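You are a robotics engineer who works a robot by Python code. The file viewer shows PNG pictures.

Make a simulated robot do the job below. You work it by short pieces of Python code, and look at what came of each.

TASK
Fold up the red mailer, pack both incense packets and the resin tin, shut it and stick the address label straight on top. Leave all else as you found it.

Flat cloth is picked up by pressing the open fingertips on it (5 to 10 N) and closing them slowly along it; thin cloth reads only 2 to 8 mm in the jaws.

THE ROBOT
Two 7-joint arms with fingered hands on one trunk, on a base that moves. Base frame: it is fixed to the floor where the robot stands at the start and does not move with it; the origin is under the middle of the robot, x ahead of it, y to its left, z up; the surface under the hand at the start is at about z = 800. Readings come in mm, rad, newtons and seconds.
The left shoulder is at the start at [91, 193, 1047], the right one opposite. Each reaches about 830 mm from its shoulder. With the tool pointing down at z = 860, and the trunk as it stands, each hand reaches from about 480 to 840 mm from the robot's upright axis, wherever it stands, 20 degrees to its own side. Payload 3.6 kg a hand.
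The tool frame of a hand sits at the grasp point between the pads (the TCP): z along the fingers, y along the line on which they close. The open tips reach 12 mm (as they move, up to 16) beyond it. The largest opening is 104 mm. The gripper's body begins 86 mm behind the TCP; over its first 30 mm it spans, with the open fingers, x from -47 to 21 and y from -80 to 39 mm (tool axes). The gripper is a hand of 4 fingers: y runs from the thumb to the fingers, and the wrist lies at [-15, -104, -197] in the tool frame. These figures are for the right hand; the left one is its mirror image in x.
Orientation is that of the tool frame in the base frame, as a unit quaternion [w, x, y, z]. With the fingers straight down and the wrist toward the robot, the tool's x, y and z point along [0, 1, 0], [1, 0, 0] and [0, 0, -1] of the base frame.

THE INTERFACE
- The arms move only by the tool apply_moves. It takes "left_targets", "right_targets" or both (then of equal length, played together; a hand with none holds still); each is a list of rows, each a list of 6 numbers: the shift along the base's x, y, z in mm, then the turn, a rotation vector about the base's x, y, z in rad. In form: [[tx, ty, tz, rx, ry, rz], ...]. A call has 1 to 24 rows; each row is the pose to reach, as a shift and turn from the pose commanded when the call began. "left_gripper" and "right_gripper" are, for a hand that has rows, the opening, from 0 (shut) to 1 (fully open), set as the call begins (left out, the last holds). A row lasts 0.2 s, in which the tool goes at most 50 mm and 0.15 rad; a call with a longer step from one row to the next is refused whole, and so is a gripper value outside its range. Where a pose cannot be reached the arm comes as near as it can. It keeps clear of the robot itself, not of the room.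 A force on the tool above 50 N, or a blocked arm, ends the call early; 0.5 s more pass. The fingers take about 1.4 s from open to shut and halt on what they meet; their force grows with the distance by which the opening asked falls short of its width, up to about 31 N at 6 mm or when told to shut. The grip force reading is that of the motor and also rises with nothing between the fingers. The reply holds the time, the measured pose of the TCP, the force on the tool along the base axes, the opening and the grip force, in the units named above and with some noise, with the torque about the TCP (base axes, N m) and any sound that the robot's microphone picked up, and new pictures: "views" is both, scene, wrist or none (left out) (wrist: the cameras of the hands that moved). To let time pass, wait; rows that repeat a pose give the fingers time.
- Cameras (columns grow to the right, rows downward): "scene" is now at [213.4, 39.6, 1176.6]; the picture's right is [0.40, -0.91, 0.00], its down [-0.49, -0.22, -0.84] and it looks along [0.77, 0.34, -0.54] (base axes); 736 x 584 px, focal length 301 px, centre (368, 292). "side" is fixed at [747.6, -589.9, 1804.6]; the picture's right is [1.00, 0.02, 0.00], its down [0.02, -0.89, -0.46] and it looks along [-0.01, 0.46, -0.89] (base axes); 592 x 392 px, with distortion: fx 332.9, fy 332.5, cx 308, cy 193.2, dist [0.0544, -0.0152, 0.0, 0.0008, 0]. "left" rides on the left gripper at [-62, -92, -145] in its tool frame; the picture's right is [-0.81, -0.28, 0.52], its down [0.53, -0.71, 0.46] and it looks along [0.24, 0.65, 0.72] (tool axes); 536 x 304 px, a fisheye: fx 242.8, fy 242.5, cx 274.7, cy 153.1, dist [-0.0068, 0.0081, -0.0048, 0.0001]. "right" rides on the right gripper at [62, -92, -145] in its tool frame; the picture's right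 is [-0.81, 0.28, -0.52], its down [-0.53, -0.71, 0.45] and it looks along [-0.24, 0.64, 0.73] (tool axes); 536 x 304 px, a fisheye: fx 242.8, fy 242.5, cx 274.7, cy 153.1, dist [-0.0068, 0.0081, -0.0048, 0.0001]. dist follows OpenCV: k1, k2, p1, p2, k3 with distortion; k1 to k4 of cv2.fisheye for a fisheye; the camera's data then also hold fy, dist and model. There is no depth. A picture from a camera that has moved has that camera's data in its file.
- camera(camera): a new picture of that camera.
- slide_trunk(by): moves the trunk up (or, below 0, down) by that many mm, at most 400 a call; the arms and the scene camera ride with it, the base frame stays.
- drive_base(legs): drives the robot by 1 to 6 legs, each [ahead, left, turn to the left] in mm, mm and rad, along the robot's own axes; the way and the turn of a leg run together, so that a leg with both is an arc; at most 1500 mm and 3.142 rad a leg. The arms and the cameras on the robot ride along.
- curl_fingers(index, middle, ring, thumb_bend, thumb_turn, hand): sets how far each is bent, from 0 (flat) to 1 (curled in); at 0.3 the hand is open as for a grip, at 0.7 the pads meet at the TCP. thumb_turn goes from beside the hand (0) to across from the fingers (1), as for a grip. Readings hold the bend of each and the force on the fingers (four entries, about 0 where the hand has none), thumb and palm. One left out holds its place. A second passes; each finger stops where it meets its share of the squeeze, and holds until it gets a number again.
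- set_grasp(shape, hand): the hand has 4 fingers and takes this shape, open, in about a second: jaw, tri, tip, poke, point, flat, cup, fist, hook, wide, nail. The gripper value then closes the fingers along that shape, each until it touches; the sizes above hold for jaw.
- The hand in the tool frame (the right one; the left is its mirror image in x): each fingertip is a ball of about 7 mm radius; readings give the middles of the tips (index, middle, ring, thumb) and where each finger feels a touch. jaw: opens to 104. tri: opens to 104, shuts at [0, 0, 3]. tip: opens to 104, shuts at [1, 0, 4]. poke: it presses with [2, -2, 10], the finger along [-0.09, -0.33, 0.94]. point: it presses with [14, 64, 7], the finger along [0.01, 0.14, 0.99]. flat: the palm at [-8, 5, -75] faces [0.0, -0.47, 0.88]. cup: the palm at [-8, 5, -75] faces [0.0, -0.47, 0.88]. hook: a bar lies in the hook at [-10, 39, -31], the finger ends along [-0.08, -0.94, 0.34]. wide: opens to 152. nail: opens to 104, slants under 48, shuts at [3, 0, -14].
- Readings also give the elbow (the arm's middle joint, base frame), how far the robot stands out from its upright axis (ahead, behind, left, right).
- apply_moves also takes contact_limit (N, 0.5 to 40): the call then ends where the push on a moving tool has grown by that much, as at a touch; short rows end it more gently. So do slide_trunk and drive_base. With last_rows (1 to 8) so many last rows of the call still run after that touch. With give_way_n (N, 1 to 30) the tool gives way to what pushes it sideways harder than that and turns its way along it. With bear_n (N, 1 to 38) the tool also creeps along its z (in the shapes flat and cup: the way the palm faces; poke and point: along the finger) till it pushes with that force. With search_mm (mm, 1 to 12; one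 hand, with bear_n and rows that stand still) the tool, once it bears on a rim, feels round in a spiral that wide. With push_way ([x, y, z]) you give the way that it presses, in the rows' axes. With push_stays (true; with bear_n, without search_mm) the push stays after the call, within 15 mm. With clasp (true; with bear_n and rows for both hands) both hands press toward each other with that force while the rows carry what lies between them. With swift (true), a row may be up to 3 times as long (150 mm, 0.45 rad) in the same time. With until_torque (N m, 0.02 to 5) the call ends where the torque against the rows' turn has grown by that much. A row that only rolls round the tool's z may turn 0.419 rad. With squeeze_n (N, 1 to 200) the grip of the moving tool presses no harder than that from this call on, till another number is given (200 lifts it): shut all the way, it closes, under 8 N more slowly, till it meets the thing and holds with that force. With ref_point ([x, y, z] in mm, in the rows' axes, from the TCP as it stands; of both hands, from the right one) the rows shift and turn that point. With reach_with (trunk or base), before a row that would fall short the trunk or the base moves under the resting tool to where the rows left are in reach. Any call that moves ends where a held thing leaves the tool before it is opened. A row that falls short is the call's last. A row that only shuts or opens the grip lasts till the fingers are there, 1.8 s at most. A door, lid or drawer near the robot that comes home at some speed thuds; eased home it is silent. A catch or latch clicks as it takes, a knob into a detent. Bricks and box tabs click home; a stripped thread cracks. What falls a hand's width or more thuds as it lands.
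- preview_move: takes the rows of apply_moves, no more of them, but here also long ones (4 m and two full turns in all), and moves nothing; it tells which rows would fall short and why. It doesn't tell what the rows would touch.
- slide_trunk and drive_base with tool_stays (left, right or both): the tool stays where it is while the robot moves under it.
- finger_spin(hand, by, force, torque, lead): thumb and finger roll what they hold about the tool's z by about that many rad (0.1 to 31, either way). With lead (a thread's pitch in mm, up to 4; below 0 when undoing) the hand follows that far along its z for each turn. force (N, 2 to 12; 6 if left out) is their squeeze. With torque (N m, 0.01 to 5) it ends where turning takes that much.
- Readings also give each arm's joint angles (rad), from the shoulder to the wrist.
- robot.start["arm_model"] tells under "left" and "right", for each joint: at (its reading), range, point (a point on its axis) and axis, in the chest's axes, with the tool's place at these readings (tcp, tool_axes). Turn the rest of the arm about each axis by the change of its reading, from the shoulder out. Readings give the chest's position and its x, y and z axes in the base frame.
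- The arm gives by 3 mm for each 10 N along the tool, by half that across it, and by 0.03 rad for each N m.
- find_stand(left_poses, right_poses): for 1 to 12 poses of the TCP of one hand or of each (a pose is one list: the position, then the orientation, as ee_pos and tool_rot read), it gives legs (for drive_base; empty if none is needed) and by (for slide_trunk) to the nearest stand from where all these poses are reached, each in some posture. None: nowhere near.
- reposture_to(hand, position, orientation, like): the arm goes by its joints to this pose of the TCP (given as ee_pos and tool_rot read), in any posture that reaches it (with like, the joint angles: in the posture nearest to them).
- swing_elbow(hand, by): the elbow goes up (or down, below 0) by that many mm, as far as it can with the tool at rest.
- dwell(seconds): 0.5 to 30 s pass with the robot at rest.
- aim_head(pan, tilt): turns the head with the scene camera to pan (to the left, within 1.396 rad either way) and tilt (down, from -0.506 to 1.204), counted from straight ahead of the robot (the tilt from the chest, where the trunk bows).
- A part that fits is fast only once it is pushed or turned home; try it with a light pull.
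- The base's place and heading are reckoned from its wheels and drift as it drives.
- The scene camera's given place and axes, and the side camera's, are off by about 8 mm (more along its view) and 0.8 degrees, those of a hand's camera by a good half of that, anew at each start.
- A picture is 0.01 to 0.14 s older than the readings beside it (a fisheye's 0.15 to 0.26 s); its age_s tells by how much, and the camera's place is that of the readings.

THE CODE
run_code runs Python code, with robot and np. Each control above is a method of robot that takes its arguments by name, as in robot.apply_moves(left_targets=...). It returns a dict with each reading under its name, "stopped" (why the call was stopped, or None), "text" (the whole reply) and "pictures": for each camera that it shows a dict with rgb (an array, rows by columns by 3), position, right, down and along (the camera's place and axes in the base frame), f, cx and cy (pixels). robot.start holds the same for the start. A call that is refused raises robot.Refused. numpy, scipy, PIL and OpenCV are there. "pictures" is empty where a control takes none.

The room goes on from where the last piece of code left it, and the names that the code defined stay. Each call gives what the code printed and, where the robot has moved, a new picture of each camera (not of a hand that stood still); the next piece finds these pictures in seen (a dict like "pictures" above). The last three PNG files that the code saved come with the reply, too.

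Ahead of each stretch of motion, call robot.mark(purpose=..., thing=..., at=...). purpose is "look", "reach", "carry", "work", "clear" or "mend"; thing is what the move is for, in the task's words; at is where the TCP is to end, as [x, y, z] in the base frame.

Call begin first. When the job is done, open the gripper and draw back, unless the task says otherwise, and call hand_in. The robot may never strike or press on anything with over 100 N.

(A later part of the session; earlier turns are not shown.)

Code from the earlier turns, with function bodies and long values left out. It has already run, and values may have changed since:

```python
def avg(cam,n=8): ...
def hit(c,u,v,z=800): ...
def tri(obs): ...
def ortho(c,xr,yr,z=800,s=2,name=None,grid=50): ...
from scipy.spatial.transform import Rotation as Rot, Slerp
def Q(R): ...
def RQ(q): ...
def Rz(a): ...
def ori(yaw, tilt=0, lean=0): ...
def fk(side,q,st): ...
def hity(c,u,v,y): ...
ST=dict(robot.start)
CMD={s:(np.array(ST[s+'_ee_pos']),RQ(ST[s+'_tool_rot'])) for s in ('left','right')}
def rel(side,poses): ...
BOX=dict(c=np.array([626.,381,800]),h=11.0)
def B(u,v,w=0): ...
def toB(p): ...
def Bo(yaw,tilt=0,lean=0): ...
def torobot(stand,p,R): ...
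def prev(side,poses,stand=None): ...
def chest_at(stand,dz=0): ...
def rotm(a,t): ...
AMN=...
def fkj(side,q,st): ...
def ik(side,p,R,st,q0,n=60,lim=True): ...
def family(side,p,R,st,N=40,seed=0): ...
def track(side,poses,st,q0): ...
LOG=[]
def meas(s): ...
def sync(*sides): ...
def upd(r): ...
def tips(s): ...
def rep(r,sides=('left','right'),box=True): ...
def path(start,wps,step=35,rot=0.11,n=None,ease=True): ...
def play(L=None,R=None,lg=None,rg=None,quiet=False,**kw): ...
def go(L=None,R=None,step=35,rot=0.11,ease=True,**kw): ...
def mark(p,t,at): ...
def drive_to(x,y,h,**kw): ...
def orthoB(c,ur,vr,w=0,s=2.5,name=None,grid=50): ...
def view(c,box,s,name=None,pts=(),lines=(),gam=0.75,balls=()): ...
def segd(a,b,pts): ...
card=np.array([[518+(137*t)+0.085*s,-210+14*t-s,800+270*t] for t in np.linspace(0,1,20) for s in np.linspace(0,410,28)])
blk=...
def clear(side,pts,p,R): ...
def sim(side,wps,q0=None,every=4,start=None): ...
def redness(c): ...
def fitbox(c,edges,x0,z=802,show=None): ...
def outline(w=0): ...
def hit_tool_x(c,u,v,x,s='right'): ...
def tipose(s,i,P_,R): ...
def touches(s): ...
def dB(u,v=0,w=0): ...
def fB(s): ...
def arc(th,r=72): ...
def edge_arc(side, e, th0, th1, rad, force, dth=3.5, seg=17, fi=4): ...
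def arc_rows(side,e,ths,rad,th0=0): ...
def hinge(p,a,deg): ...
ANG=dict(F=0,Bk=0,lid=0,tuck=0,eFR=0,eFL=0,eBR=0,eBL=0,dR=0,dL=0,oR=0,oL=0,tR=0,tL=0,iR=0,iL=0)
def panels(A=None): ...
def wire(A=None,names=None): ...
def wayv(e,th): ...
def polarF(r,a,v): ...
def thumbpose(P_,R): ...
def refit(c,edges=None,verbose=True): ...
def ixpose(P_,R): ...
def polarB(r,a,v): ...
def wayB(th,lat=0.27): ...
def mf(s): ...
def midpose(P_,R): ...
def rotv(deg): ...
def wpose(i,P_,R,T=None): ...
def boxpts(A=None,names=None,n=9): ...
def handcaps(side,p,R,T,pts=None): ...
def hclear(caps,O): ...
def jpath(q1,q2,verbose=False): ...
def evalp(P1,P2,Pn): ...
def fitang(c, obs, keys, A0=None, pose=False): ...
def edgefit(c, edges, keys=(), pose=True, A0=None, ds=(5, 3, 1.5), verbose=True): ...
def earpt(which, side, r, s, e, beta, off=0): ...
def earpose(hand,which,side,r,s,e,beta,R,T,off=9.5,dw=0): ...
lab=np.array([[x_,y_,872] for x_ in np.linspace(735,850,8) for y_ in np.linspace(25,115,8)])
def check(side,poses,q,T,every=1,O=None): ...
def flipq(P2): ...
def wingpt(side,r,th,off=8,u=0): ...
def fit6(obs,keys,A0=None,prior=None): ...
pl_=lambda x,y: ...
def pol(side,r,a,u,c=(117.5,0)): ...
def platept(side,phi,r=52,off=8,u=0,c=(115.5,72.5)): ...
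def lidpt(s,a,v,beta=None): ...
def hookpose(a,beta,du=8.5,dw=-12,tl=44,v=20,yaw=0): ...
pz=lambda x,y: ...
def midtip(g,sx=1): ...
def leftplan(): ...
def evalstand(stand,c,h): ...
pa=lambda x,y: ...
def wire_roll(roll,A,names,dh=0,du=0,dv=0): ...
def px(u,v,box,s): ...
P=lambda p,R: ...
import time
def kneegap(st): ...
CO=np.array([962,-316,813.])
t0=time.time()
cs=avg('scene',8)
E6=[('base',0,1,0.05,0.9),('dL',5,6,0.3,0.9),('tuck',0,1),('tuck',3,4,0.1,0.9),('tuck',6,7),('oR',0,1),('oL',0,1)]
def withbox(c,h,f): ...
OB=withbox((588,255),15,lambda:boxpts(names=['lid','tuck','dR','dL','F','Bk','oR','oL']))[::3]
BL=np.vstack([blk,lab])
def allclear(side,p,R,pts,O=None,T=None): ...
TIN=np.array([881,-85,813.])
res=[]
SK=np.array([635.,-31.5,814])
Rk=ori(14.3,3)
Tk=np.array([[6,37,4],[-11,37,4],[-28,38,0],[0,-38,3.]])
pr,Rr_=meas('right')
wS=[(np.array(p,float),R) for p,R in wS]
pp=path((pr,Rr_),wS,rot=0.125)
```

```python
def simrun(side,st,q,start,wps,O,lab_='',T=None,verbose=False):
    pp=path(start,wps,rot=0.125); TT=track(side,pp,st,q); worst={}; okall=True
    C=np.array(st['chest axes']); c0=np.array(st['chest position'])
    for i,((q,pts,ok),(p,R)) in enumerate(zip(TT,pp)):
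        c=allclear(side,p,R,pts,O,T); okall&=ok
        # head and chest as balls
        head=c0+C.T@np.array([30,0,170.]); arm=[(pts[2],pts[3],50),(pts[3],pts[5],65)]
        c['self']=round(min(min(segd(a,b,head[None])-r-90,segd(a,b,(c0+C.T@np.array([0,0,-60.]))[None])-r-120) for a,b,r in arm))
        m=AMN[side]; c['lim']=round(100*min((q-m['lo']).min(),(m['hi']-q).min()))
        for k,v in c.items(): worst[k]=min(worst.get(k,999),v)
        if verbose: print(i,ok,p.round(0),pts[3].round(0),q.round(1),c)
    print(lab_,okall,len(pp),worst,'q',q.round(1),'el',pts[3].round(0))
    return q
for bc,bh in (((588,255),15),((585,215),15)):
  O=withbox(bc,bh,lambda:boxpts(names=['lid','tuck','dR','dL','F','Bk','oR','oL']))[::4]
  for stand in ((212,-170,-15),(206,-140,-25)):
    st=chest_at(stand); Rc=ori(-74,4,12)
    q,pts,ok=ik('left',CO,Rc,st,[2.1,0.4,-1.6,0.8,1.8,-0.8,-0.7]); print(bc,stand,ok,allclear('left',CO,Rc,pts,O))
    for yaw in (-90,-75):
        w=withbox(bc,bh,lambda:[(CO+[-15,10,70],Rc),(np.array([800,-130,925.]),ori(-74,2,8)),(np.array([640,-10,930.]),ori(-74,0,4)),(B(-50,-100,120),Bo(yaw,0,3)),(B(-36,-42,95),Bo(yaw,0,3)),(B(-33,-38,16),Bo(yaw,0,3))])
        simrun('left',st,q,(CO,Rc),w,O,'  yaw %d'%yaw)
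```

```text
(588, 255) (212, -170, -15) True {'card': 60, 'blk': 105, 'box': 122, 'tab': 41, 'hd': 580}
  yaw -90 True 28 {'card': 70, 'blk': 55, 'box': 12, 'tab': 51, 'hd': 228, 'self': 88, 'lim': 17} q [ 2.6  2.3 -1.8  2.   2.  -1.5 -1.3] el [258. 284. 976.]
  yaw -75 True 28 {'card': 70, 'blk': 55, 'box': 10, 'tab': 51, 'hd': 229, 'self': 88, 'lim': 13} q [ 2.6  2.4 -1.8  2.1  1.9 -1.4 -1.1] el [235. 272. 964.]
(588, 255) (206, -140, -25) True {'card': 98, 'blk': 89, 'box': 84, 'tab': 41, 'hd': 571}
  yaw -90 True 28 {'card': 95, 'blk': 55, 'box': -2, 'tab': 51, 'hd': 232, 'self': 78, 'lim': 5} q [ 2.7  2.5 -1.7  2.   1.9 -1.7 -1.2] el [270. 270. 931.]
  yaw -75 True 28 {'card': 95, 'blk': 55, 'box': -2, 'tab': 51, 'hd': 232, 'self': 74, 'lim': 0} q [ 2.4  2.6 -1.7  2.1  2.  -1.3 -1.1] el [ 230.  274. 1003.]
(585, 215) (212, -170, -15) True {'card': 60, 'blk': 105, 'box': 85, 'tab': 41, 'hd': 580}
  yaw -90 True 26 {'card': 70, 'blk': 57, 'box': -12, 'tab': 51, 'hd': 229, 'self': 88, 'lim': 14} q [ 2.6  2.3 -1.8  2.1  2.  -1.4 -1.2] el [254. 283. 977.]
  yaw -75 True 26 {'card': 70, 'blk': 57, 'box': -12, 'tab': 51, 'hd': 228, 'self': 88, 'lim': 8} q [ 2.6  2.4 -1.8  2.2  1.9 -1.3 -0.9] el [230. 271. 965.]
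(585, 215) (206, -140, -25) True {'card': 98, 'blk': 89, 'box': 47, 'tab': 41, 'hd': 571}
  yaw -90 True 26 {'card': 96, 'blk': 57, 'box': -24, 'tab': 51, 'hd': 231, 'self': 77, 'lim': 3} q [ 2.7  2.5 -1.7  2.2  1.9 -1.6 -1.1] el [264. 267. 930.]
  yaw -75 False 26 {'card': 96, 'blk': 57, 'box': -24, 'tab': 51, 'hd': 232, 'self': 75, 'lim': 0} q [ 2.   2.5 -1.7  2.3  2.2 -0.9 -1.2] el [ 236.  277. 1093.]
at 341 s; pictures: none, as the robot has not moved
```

```python
e=[x for x in LOG if abs(x.get('time',0)-323.3)<0.06 and 'right_tool_rot' in x][-1] if isinstance(LOG[-1],dict) else None
print(None if e is None else (e['right_ee_pos'],e['right_tool_rot']))
Rfree=RQ(e['right_tool_rot']) if e is not None else Bo(90,-10)
CMD['right']=(np.array([580.5,97.6,806.0]),Rfree)
pl,Rl=meas('left'); CMD['left']=(pl-[0,0,9],Rl)
pr=np.array([580.5,98.,822])
wS=[(pr+dB(0,-4,25),Rfree),(pr+dB(0,-7,72),Bo(86,-6)),([612,50,915],ori(65,0)),([628,-22,885],ori(22,3)),(SK+[-2,2,45],Rk)]
wS=[(np.array(p,float),R) for p,R in wS]
RR=path(CMD['right'],wS,rot=0.125); n=len(RR); print(n,[toB(p).round(0).tolist() for p,R in RR[:9]])
d=np.array([36,59,0.]); LL=[]
for i in range(n):
    s=np.clip((i-7)/9,0,1); s=s*s*(3-2*s)
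    LL.append((pl+[0,0,-9+min(1,(i+1)/3)*12]+d*s, Rz(-3*s)@Rl))
print([round(CMD['left'][0][2]),LL[-1][0]])
mark('reach','incense sticks packet',RR[-1][0])
r=play(L=LL,R=RR,rg=62/152)
sync()
cs=avg('scene',6); cr=avg('right',6)
view(cr,(0,0,536,304),2.2,'c.png',gam=0.7)
```

```text
None
18 [[-18.0, -103.0, 25.0], [-18.0, -105.0, 48.0], [-18.0, -106.0, 77.0], [-18.0, -108.0, 94.0], [-17.0, -113.0, 99.0], [-15.0, -119.0, 104.0], [-12.0, -128.0, 109.0], [-8.0, -139.0, 111.0], [-6.0, -150.0, 113.0]]
[805, array([551.9, 357.4, 816.6])]
  >> left hand out of reach, approached as far as the arm can: row 14 (row 14: the arm is stretched; short by 11.0 mm and 0.0 rad)
  >> left joints allow a turn about the tool's z of: [0.0, 0.0]
  >> right joints allow a turn about the tool's z of: [2.443, -1.745]
 left: t=344.1 p=[535.7 334.5 814.6] box=[ 25.1 136.1  12.6] err=[0. 0. 0.] 0.000 F=[-0.1, -3.0, 8.4] gap=10.4 g=12.8 ff=[16.0, 2.1, 1.2, 0.0, 10.4, 0.1]
     q=[2.072, 0.122, -0.777, 0.258, 1.26, -1.623, -1.531] elbow=[261.1, 290.4, 1027.6]
     left_touch [[-6.2, 5.8, 7.2], [11.5, 5.0, 3.4], [28.6, 5.1, 0.4], [0.1, -5.7, 1.1]]
 right: t=344.1 p=[623.1  -6.3 897. ] box=[ -15.6 -213.4   95. ] err=[0. 0. 0.] 0.000 F=[-0.1, 0.6, 0.4] gap=62.1 g=0.1 ff=[0.0, 0.0, 0.0, 0.0, 0.0, 0.0]
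     q=[2.255, 0.925, -1.515, 1.717, 1.227, -1.108, 0.661] elbow=[402.2, -335.8, 1058.4]
at 344 s; pictures: scene, right, left, side, c.png
```

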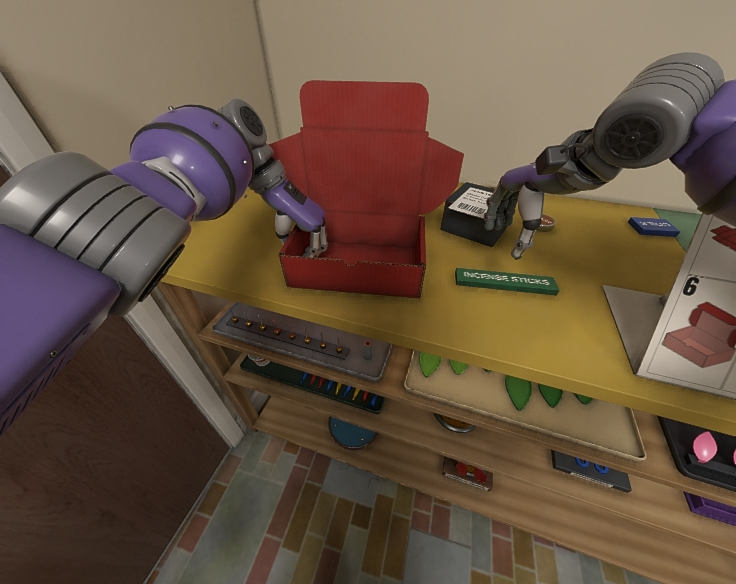

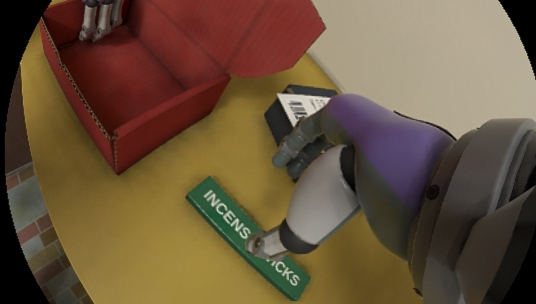

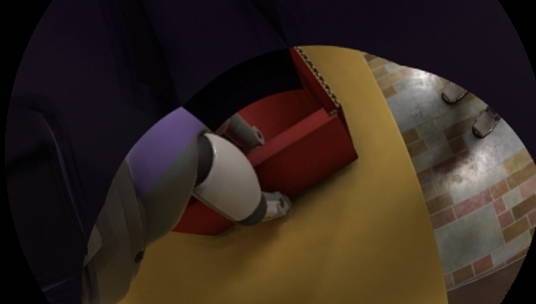

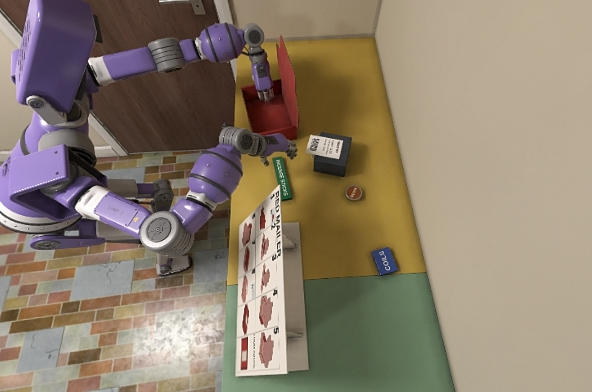

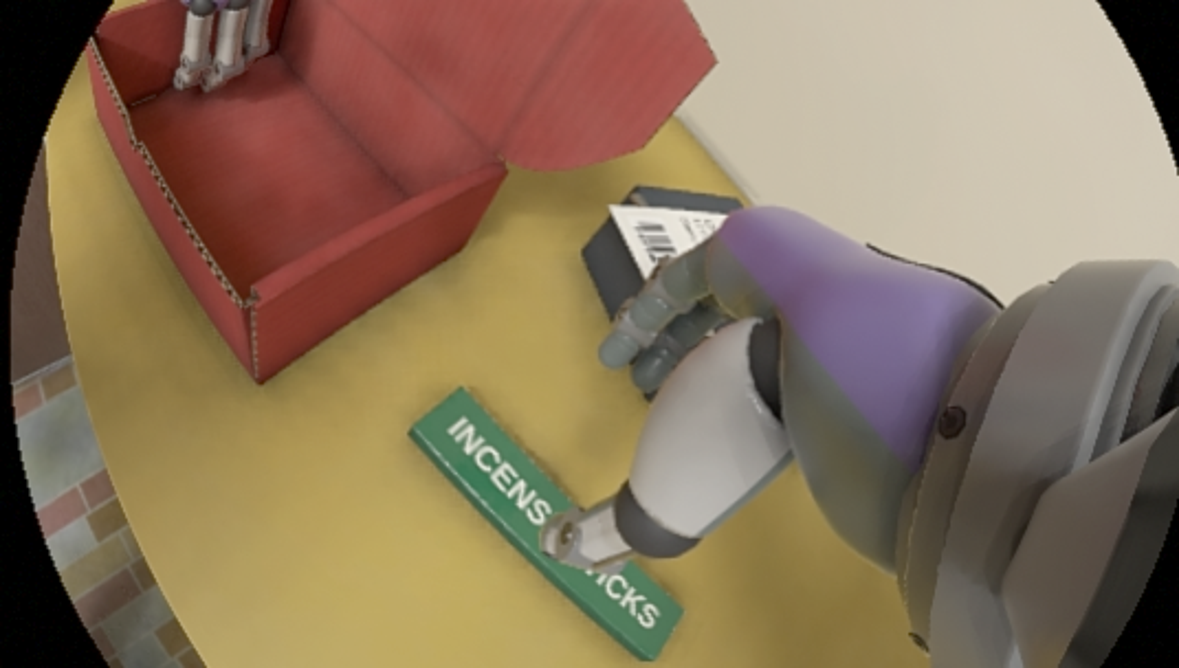

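```python
cs=avg('scene',10)
BOX['c']=np.array([579,236,802.]); BOX['h']=17
E7=[('base',0,1,0.05,0.9),('dL',5,6,0.5,0.9),('dR',3,4),('dR',4,5),('dR',5,6),('tuck',0,1),('tuck',3,4,0.1,0.9),('tuck',6,7),('oR',0,1),('oL',0,1)]
edgefit(cs,E7,keys=('Bk',))
view(cs,(250,70,570,310),3.6,'a.png',lines=wire(None,['F','Bk','lid','tuck','dR','oR','oL']))
def cub(c,h,a,b,z0,z1):
    P_=[np.array([c[0],c[1],0])+Rz(h)@np.array([sa*a/2,sb*b/2,0]) for sa,sb in((-1,-1),(1,-1),(1,1),(-1,1),(-1,-1))]
    return [[p+[0,0,z1] for p in P_],[p+[0,0,z0] for p in P_]]+[[p+[0,0,z0],p+[0,0,z1]] for p in P_[:4]]
view(cr,(170,160,330,304),7,'c.png',gam=0.7,lines=cub((635,-31.5),14.3,32,169,800,814))
view(cs,(440,195,700,305),4.6,'b.png',lines=cub((635,-31.5),14.3,32,169,800,814)+cub((962,-316),16,54,72,800,820))
```

```text
box [573.5  231.47 802.  ] 16.27 {'Bk': 87.8} [0.78 0.51 0.69 0.7  0.39 0.63 0.7  0.62 0.64 0.26]
at 344 s; pictures: a.png, c.png, b.png
```

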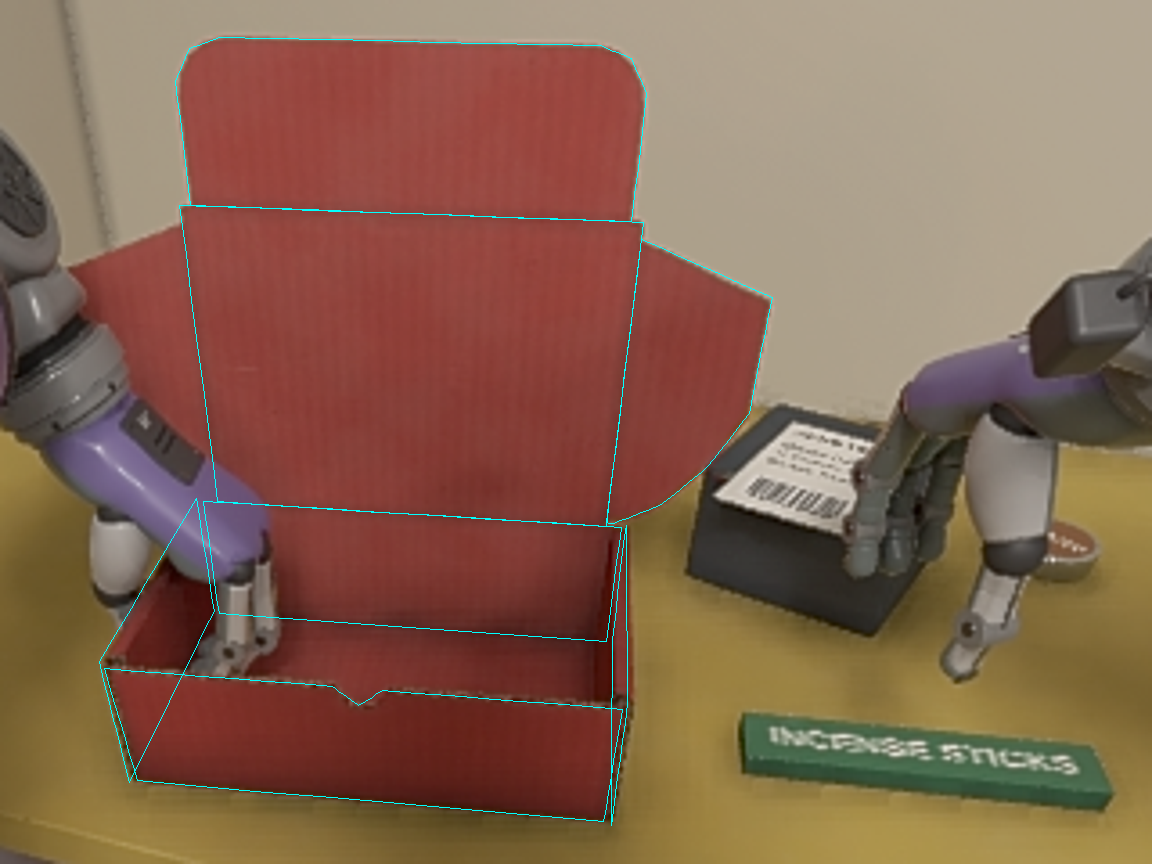

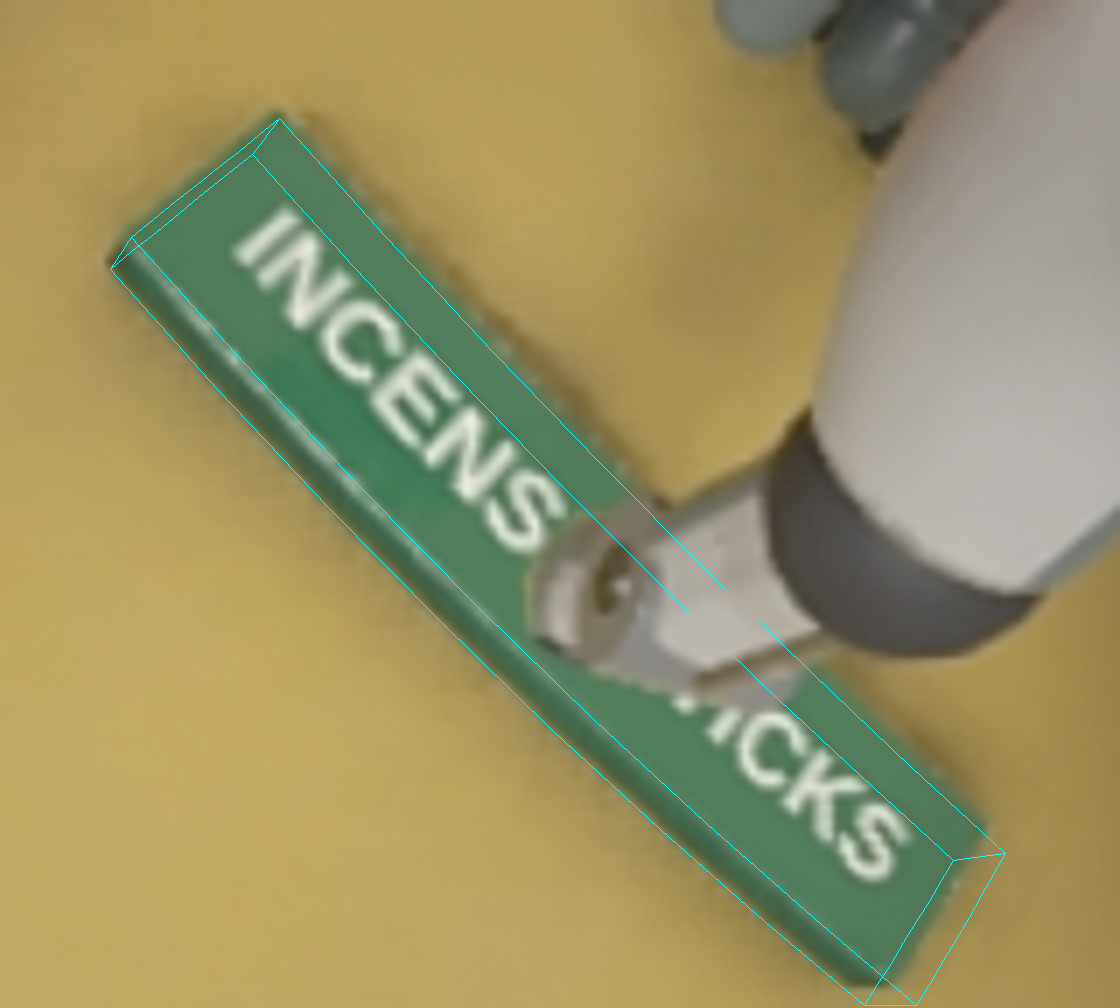

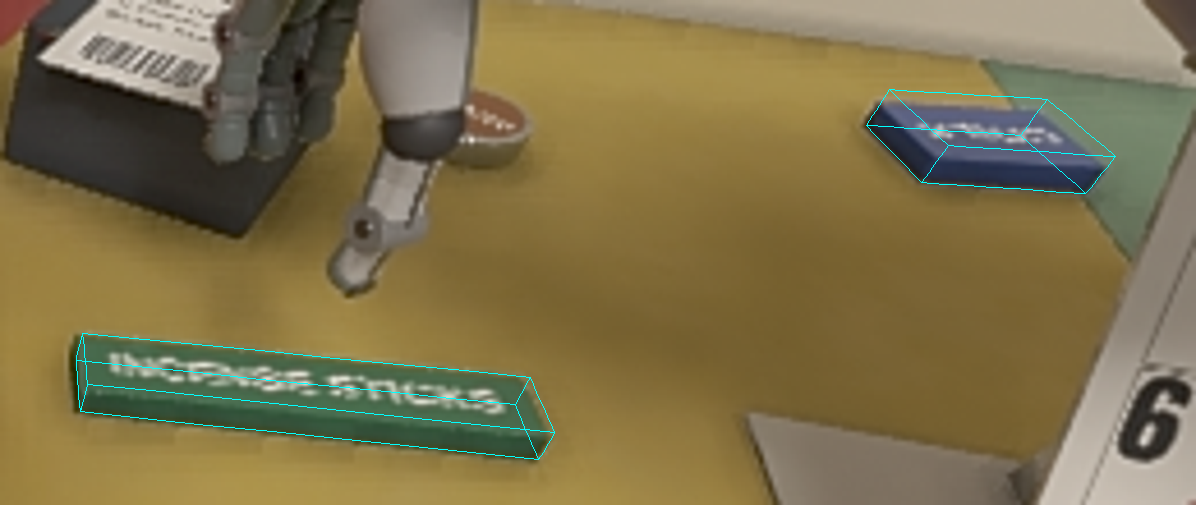

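```python
pl,Rl=meas('left'); CMD['left']=(pl-[0,0,4],Rl)
SK=np.array([635.,-30,814])
Rk=ori(14.3,3)
RR=path(CMD['right'],[(SK+[-2,3,48],ori(16,3)),(SK,Rk)],step=22,rot=0.1)
n=len(RR)
LL=[(pl+dB(-1,-1,0),Rl),(pl+dB(-3,-1,3),Rl)]+path((pl+dB(-3,-1,3),Rl),[(pl+dB(-20,0,88),Bo(-86,-7))],n=n-2)
T=track('left',LL,ST,ST['left_joint angles']); print(n,[t[2] for t in T],T[-1][0].round(2))
mark('reach','incense sticks packet',SK)
r=play(L=LL,R=RR,lg=46/152)
print(ST['right_fingertips'])
cr=avg('right',3); view(cr,(120,40,420,304),3.5,'c.png',gam=0.7)
```

```text
7 [True, True, True, True, True, True, True] [ 2.06  0.27 -0.71  0.66  1.33 -1.8  -1.25]
  >> left joints allow a turn about the tool's z of: [0.175, -3.316]
  >> right joints allow a turn about the tool's z of: [2.269, -2.094]
 left: t=346.6 p=[516.2 329.2 904.2] box=[-27.6 109.9 102.2] err=[-0.3  0.3  1.6] 0.005 F=[-0.3, 0.1, 0.1] gap=46.3 g=0.1 ff=[0.0, 0.0, 0.0, 0.0, 0.0, 0.0]
     q=[2.053, 0.272, -0.693, 0.679, 1.318, -1.815, -1.248] elbow=[235.9, 334.7, 1027.9]
 right: t=346.6 p=[634.9 -27.2 815.1] box=[ -13.5 -265.5   13.1] err=[-0.1  2.8  1.1] 0.006 F=[-0.1, -0.1, -0.5] gap=62.1 g=0.1 ff=[0.1, 0.1, 0.0, 0.0, 0.0, 0.0]
     q=[2.114, 0.918, -1.597, 1.758, 0.89, -1.138, 1.134] elbow=[403.8, -331.4, 1029.2]
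[[5.7, 38.3, 3.9], [-10.5, 37.7, 4.5], [-27.5, 38.9, 0.5], [-0.6, -38.8, 3.0]]
at 347 s; pictures: scene, right, left, side, c.png
```

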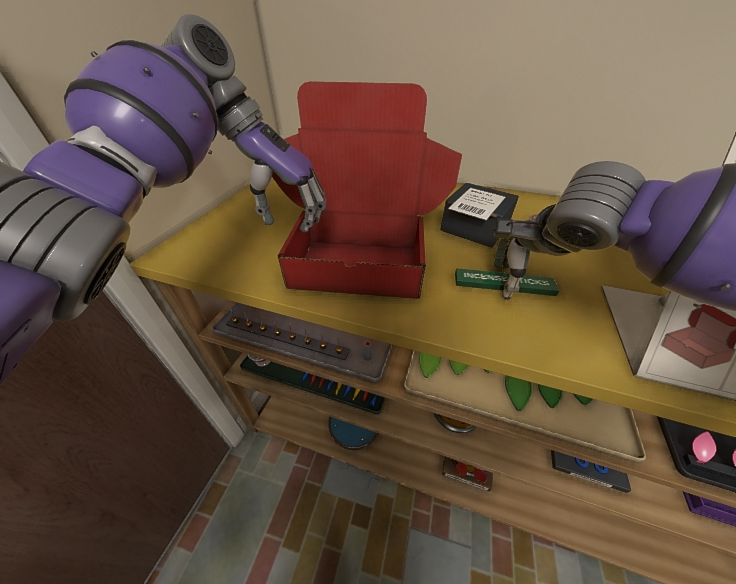

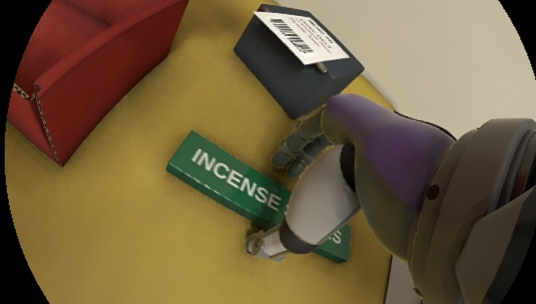

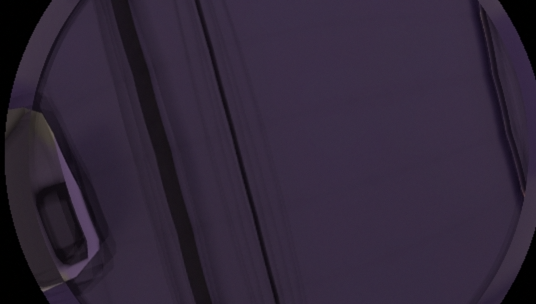

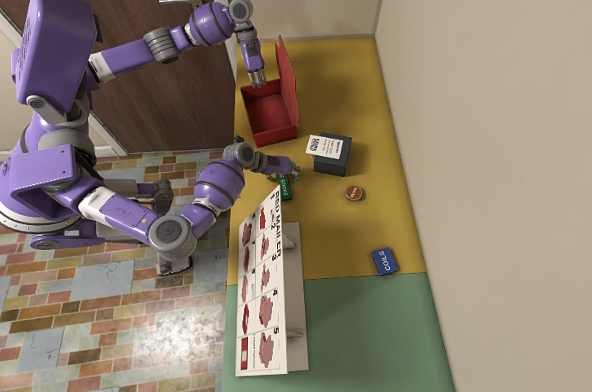

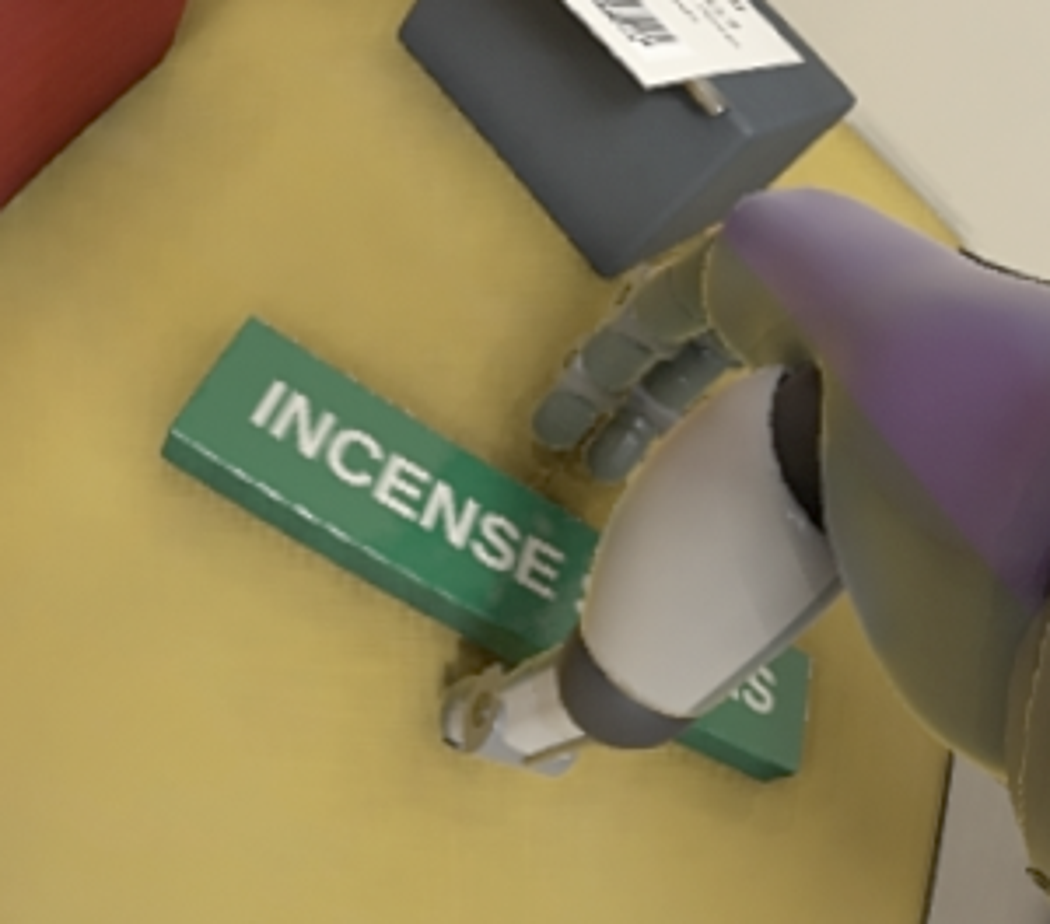

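```python
cr_label=avg('right',10); cs_label=avg('scene',10)
edgefit(cs_label,E7+[('dL',5,6,0.05,0.3)],keys=('Bk',))
WAIT=(B(-62,165,118),Bo(-78,-3))
LL=path(CMD['left'],[WAIT],n=4)
T=track('left',LL,ST,ST['left_joint angles']); print([t[2] for t in T],T[-1][0].round(2))
SK2=SK+[0,0,-1]
r=play(L=LL,R=[(SK2,Rk)]*4,rg=0,squeeze_n=12)
print(ST['right_fingertips'])
wC=[(SK2+[-1,0,30],Rk),(B(-16,-235,90),Bo(-1,3)),(B(-12,-150,108),Bo(0,3)),(B(-3,-25,106),Bo(0,4)),(B(6,0,92),Bo(0,4))]
pp=path(CMD['right'],wC)
Tk=np.array([[6,23,4],[-11,23,4],[-28,24,0],[0,-23,3.]])
q=check('right',pp,ST['right_joint angles'],Tk,O=boxpts(names=['lid','dR','F','oR','iR']))
```

```text
box [572.2  233.19 802.  ] 17.03 {'Bk': 87.6} [0.77 0.45 0.7  0.73 0.42 0.66 0.74 0.7  0.67 0.24 0.  ]
[True, True, True, True] [ 1.91  0.5  -0.57  1.04  1.41 -1.85 -1.02]
  >> left joints allow a turn about the tool's z of: [0.524, -3.665]
  >> right joints allow a turn about the tool's z of: [2.269, -2.094]
 left: t=348.1 p=[463.8 374.  921.3] box=[-62.4 166.4 119.3] err=[-0.8  1.2  1.3] 0.005 F=[0.5, -0.2, -0.8] gap=46.4 g=0.1 ff=[0.0, 0.0, 0.0, 0.1, 0.0, 0.0]
     q=[1.925, 0.518, -0.607, 1.03, 1.442, -1.838, -1.023] elbow=[179.5, 393.0, 996.5]
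 right: t=348.1 p=[634.4 -28.  814.2] box=[ -17.  -268.    12.2] err=[-0.6  2.   1.2] 0.007 F=[0.0, -0.7, 0.7] gap=31.4 g=12.1 ff=[2.0, 0.9, 1.4, 0.0, 4.6, 0.0]
     q=[2.126, 0.918, -1.614, 1.758, 0.892, -1.129, 1.141] elbow=[403.1, -330.2, 1034.3]
     right_touch [[6.5, 13.8, 4.2], [-11.5, 14.9, 3.2], [-27.3, 13.8, 2.2], [0.3, -20.6, 4.5]]
[[5.3, 21.1, 4.0], [-11.7, 20.8, 3.4], [-28.1, 18.8, 0.4], [0.6, -27.0, 3.0]]
0 True [ -18. -270.   33.] tips [[6.0, -265.0, 30.0], [5.0, -299.0, 34.0], [-40.0, -269.0, 29.0]] el [ 403. -334. 1041.] {'card': 54} blk 53 stk 5 O 99
1 True [ -18. -266.   56.] tips [[5.0, -261.0, 54.0], [5.0, -295.0, 58.0], [-41.0, -265.0, 52.0]] el [ 404. -333. 1050.] {'card': 63} blk 56 stk 28 O 95
2 True [ -17. -247.   82.] tips [[7.0, -241.0, 79.0], [6.0, -275.0, 83.0], [-40.0, -246.0, 78.0]] el [ 410. -319. 1061.] {'card': 76} blk 58 stk 53 O 81
3 True [ -15. -220.   96.] tips [[8.0, -214.0, 93.0], [8.0, -248.0, 97.0], [-38.0, -219.0, 92.0]] el [ 417. -299. 1068.] {'card': 89} blk 61 stk 67 O 64
4 True [ -14. -182.  105.] tips [[10.0, -176.0, 103.0], [10.0, -210.0, 107.0], [-36.0, -182.0, 101.0]] el [ 425. -268. 1074.] {'card': 111} blk 76 stk 76 O 51
5 True [ -12. -141.  108.] tips [[12.0, -135.0, 105.0], [12.0, -169.0, 109.0], [-34.0, -141.0, 104.0]] el [ 431. -234. 1077.] {'card': 124} blk 93 stk 86 O 28
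6 True [ -11. -103.  108.] tips [[12.0, -97.0, 105.0], [13.0, -131.0, 109.0], [-34.0, -103.0, 103.0]] el [ 433. -200. 1078.] {'card': 127} blk 109 stk 101 O 22
7 True [-10. -68. 107.] tips [[13.0, -62.0, 105.0], [14.0, -96.0, 109.0], [-33.0, -68.0, 103.0]] el [ 432. -169. 1079.] {'card': 131} blk 121 stk 122 O 29
8 True [ -7. -39. 107.] tips [[17.0, -33.0, 104.0], [17.0, -67.0, 108.0], [-29.0, -39.0, 102.0]] el [ 428. -141. 1079.] {'card': 140} blk 135 stk 144 O 45
9 True [ -1. -18. 104.] tips [[23.0, -12.0, 102.0], [23.0, -46.0, 106.0], [-23.0, -18.0, 100.0]] el [ 423. -118. 1078.] {'card': 151} blk 144 stk 160 O 40
10 True [ 6. -0. 92.] tips [[29.0, 6.0, 90.0], [30.0, -28.0, 94.0], [-17.0, 0.0, 87.0]] el [ 418.  -99. 1072.] {'card': 161} blk 151 stk 171 O 32
at 348 s; pictures: scene, right, left, side
```

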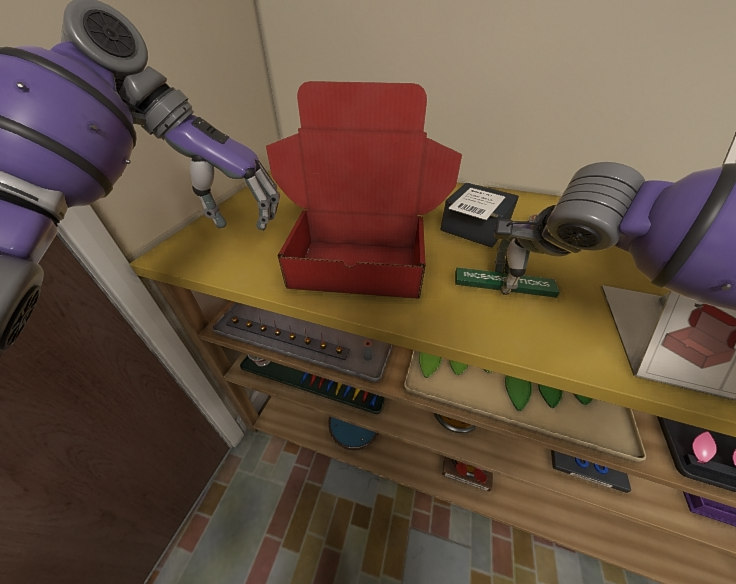

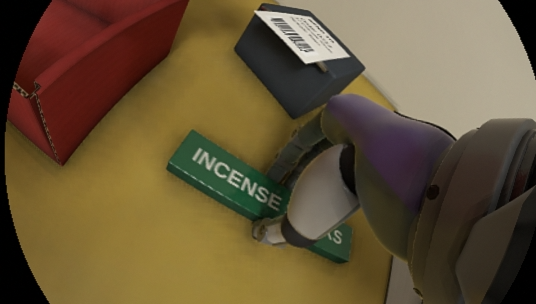

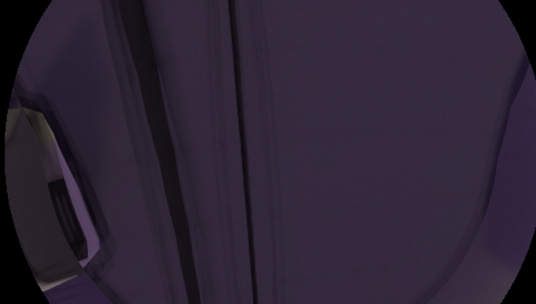

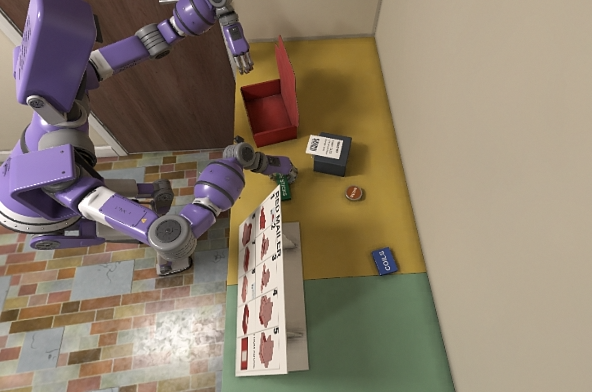

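```python
wC=[(SK2+[-1,0,30],Rk),(B(-16,-235,94),Bo(-1,3)),(B(-12,-150,110),Bo(0,3)),(B(-3,-25,108),Bo(0,4)),(B(8,0,86),Bo(0,5))]
mark('carry','incense sticks packet',B(12,0,15))
r=go(R=wC)
cs=avg('scene',4); cr=avg('right',6); cd=avg('side',6)
view(cr,(0,0,536,304),2.2,'c.png',gam=0.7,lines=wire(None,['base','F','Bk']))
view(cd,(220,50,320,160),8,'b.png')
```

```text
>> right joints allow a turn about the tool's z of: [0.873, -1.571]
 right: t=351.2 p=[579.2 240.7 888.3] box=[ 8.9  5.1 86.3] err=[-0.7  5.2  0.3] 0.004 F=[0.6, -0.9, 0.8] gap=27.1 g=11.7 ff=[6.4, 3.2, 2.1, 0.1, 11.9, 0.1]
     q=[2.241, 0.141, -1.557, 1.25, 0.923, -1.349, 1.262] elbow=[416.8, -90.8, 1060.8]
     right_touch [[5.8, 16.0, 3.8], [-10.4, 15.6, 4.2], [-26.3, 15.3, 1.4], [0.0, -20.4, 4.1]]
at 351 s; pictures: scene, right, side, c.png, b.png
```

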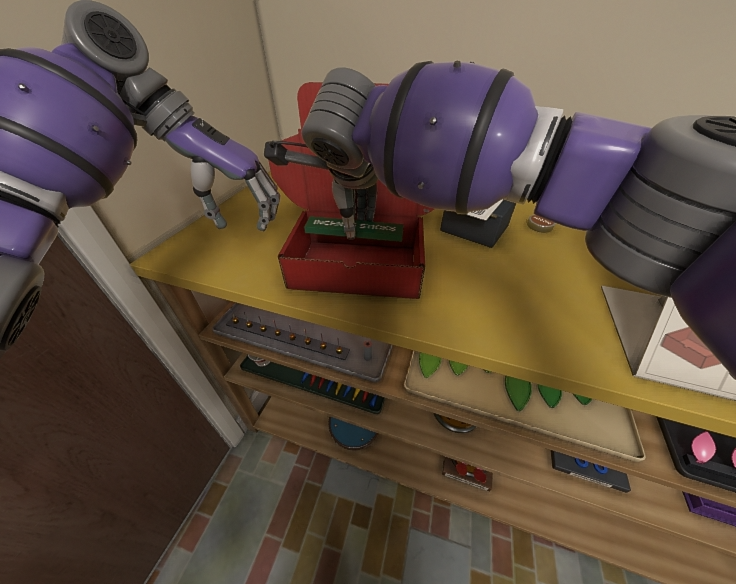

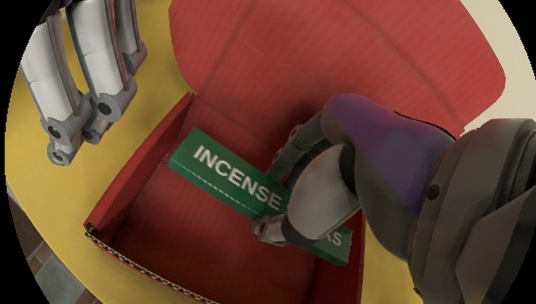

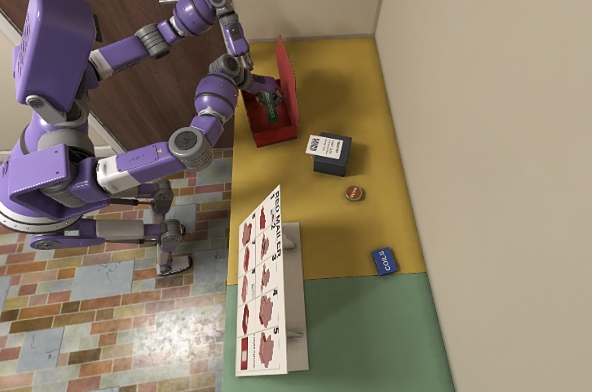

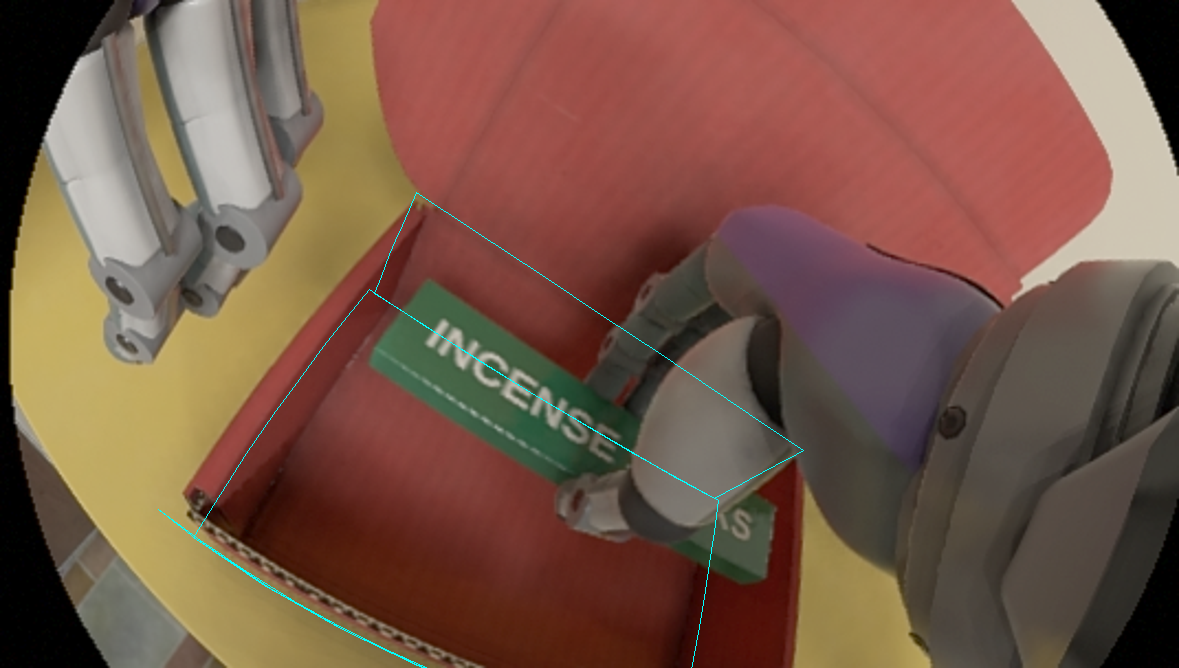

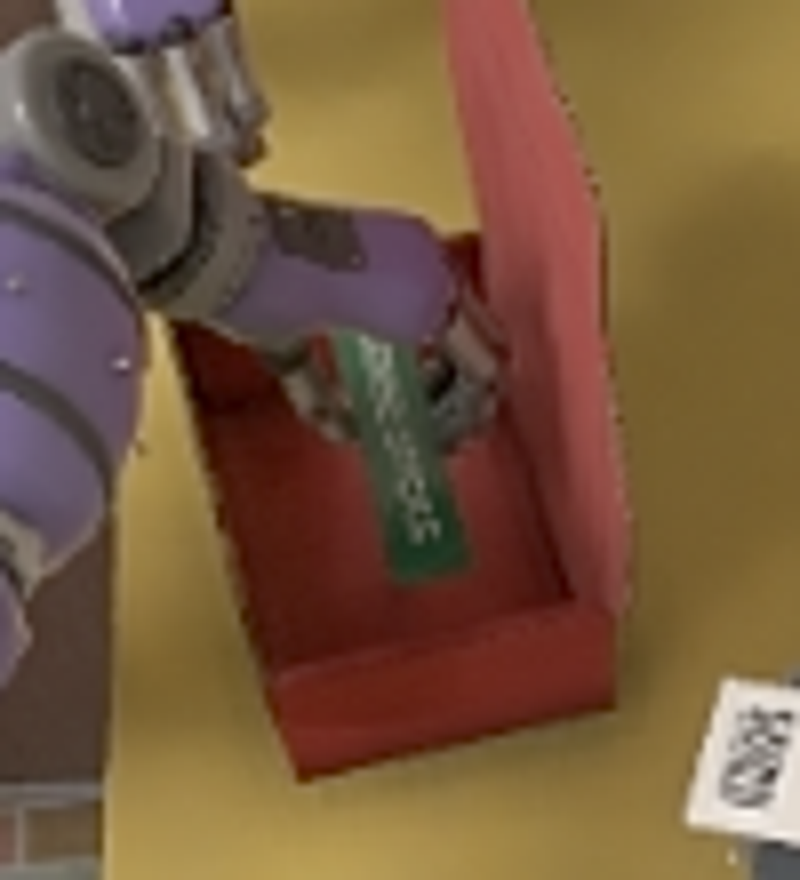

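```python
def syncavg(sides=('left','right'),n=6):
    rs=[robot.camera(camera='side') for _ in range(n)]
    for s in sides:
        CMD[s]=(np.mean([x[s+'_ee_pos'] for x in rs],0),Rot.from_matrix([RQ(x[s+'_tool_rot']) for x in rs]).mean().as_matrix())
    print({s:(CMD[s][0].round(1),np.std([x[s+'_ee_pos'] for x in rs],0).round(1)) for s in sides})
syncavg()
edgefit(cs_label,E7,keys=('Bk',))
r=go(R=[(B(18,0,52),Bo(0,12)),(B(27,0,20.5),Bo(0,17))],step=16,rot=0.08)
if np.linalg.norm(ST['right_contact_force'])<8:
    mark('clear','incense sticks packet',B(5,0,105))
    p0,R_=CMD['right']
    r=play(R=[(p0,R_),(p0+dB(-1,0,1),R_)]+path((p0+dB(-1,0,1),R_),[(B(20,0,55),Bo(0,15)),(B(2,-12,108),Bo(3,10))],step=25),rg=44/152)
cs=avg('scene',4); cr=avg('right',6); cd=avg('side',6)
view(cr,(0,0,536,304),2.2,'c.png',gam=0.7,lines=cub(B(29,0,0),BOX['h'],32,167,803,817)[:1])
view(cd,(220,50,320,160),8,'b.png')
```

```text
Traceback (most recent call last):
  File "code181", line 6, in <module>
    syncavg()
    ~~~~~~~^^
  File "code181", line 4, in syncavg
    CMD[s]=(np.mean([x[s+'_ee_pos'] for x in rs],0),Rot.from_matrix([RQ(x[s+'_tool_rot']) for x in rs]).mean().as_matrix())
                     ~^^^^^^^^^^^^^
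KeyError: 'left_ee_pos'
at 351 s; pictures: none, as the robot has not moved
```

```python
sync('right')
edgefit(cs_label,E7,keys=('Bk',))
r=go(R=[(B(18,0,52),Bo(0,12)),(B(27,0,20.5),Bo(0,17))],step=16,rot=0.08)
if np.linalg.norm(ST['right_contact_force'])<8:
    mark('clear','incense sticks packet',B(2,-12,108))
    p0,R_=CMD['right']
    r=play(R=[(p0,R_),(p0+dB(-1,0,1),R_)]+path((p0+dB(-1,0,1),R_),[(B(20,0,55),Bo(0,15)),(B(2,-12,108),Bo(3,10))],step=25),rg=44/152)
cs=avg('scene',4); cr=avg('right',6); cd=avg('side',6)
view(cr,(0,0,536,304),2.2,'c.png',gam=0.7,lines=cub(B(29,0,0),BOX['h'],32,167,803,817)[:1])
view(cd,(220,50,320,160),8,'b.png')
```

```text
box [572.2  233.18 802.  ] 17.03 {'Bk': 87.6} [0.77 0.45 0.7  0.73 0.42 0.66 0.74 0.7  0.67 0.24]
  >> right joints allow a turn about the tool's z of: [1.047, -0.873]
 right: t=353.1 p=[599.7 239.6 823.8] box=[28.2 -1.9 21.8] err=[ 1.7 -1.5  1.3] 0.003 F=[-0.1, 0.3, -0.4] gap=27.1 g=11.6 ff=[6.4, 3.6, 1.9, 0.0, 12.2, 0.0]
     q=[2.129, 0.178, -1.698, 1.347, 0.588, -1.236, 1.506] elbow=[418.7, -106.4, 1024.0]
     right_touch [[6.3, 16.1, 4.4], [-10.7, 14.7, 4.6], [-27.0, 15.4, 2.1], [-0.2, -19.9, 4.2]]
  >> right joints allow a turn about the tool's z of: [1.222, -1.745]
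 right: t=356.0 p=[578.3 219.3 910.8] box=[  1.8 -15.1 108.8] err=[ 0.7 -3.   0.8] 0.004 F=[0.6, 0.8, 0.3] gap=45.0 g=0.0 ff=[0.0, 0.0, 0.0, 0.0, 0.0, 0.1]
     q=[2.295, 0.26, -1.587, 1.449, 0.888, -1.333, 1.311] elbow=[426.7, -129.3, 1076.5]
at 356 s; pictures: scene, right, side, c.png, b.png
```

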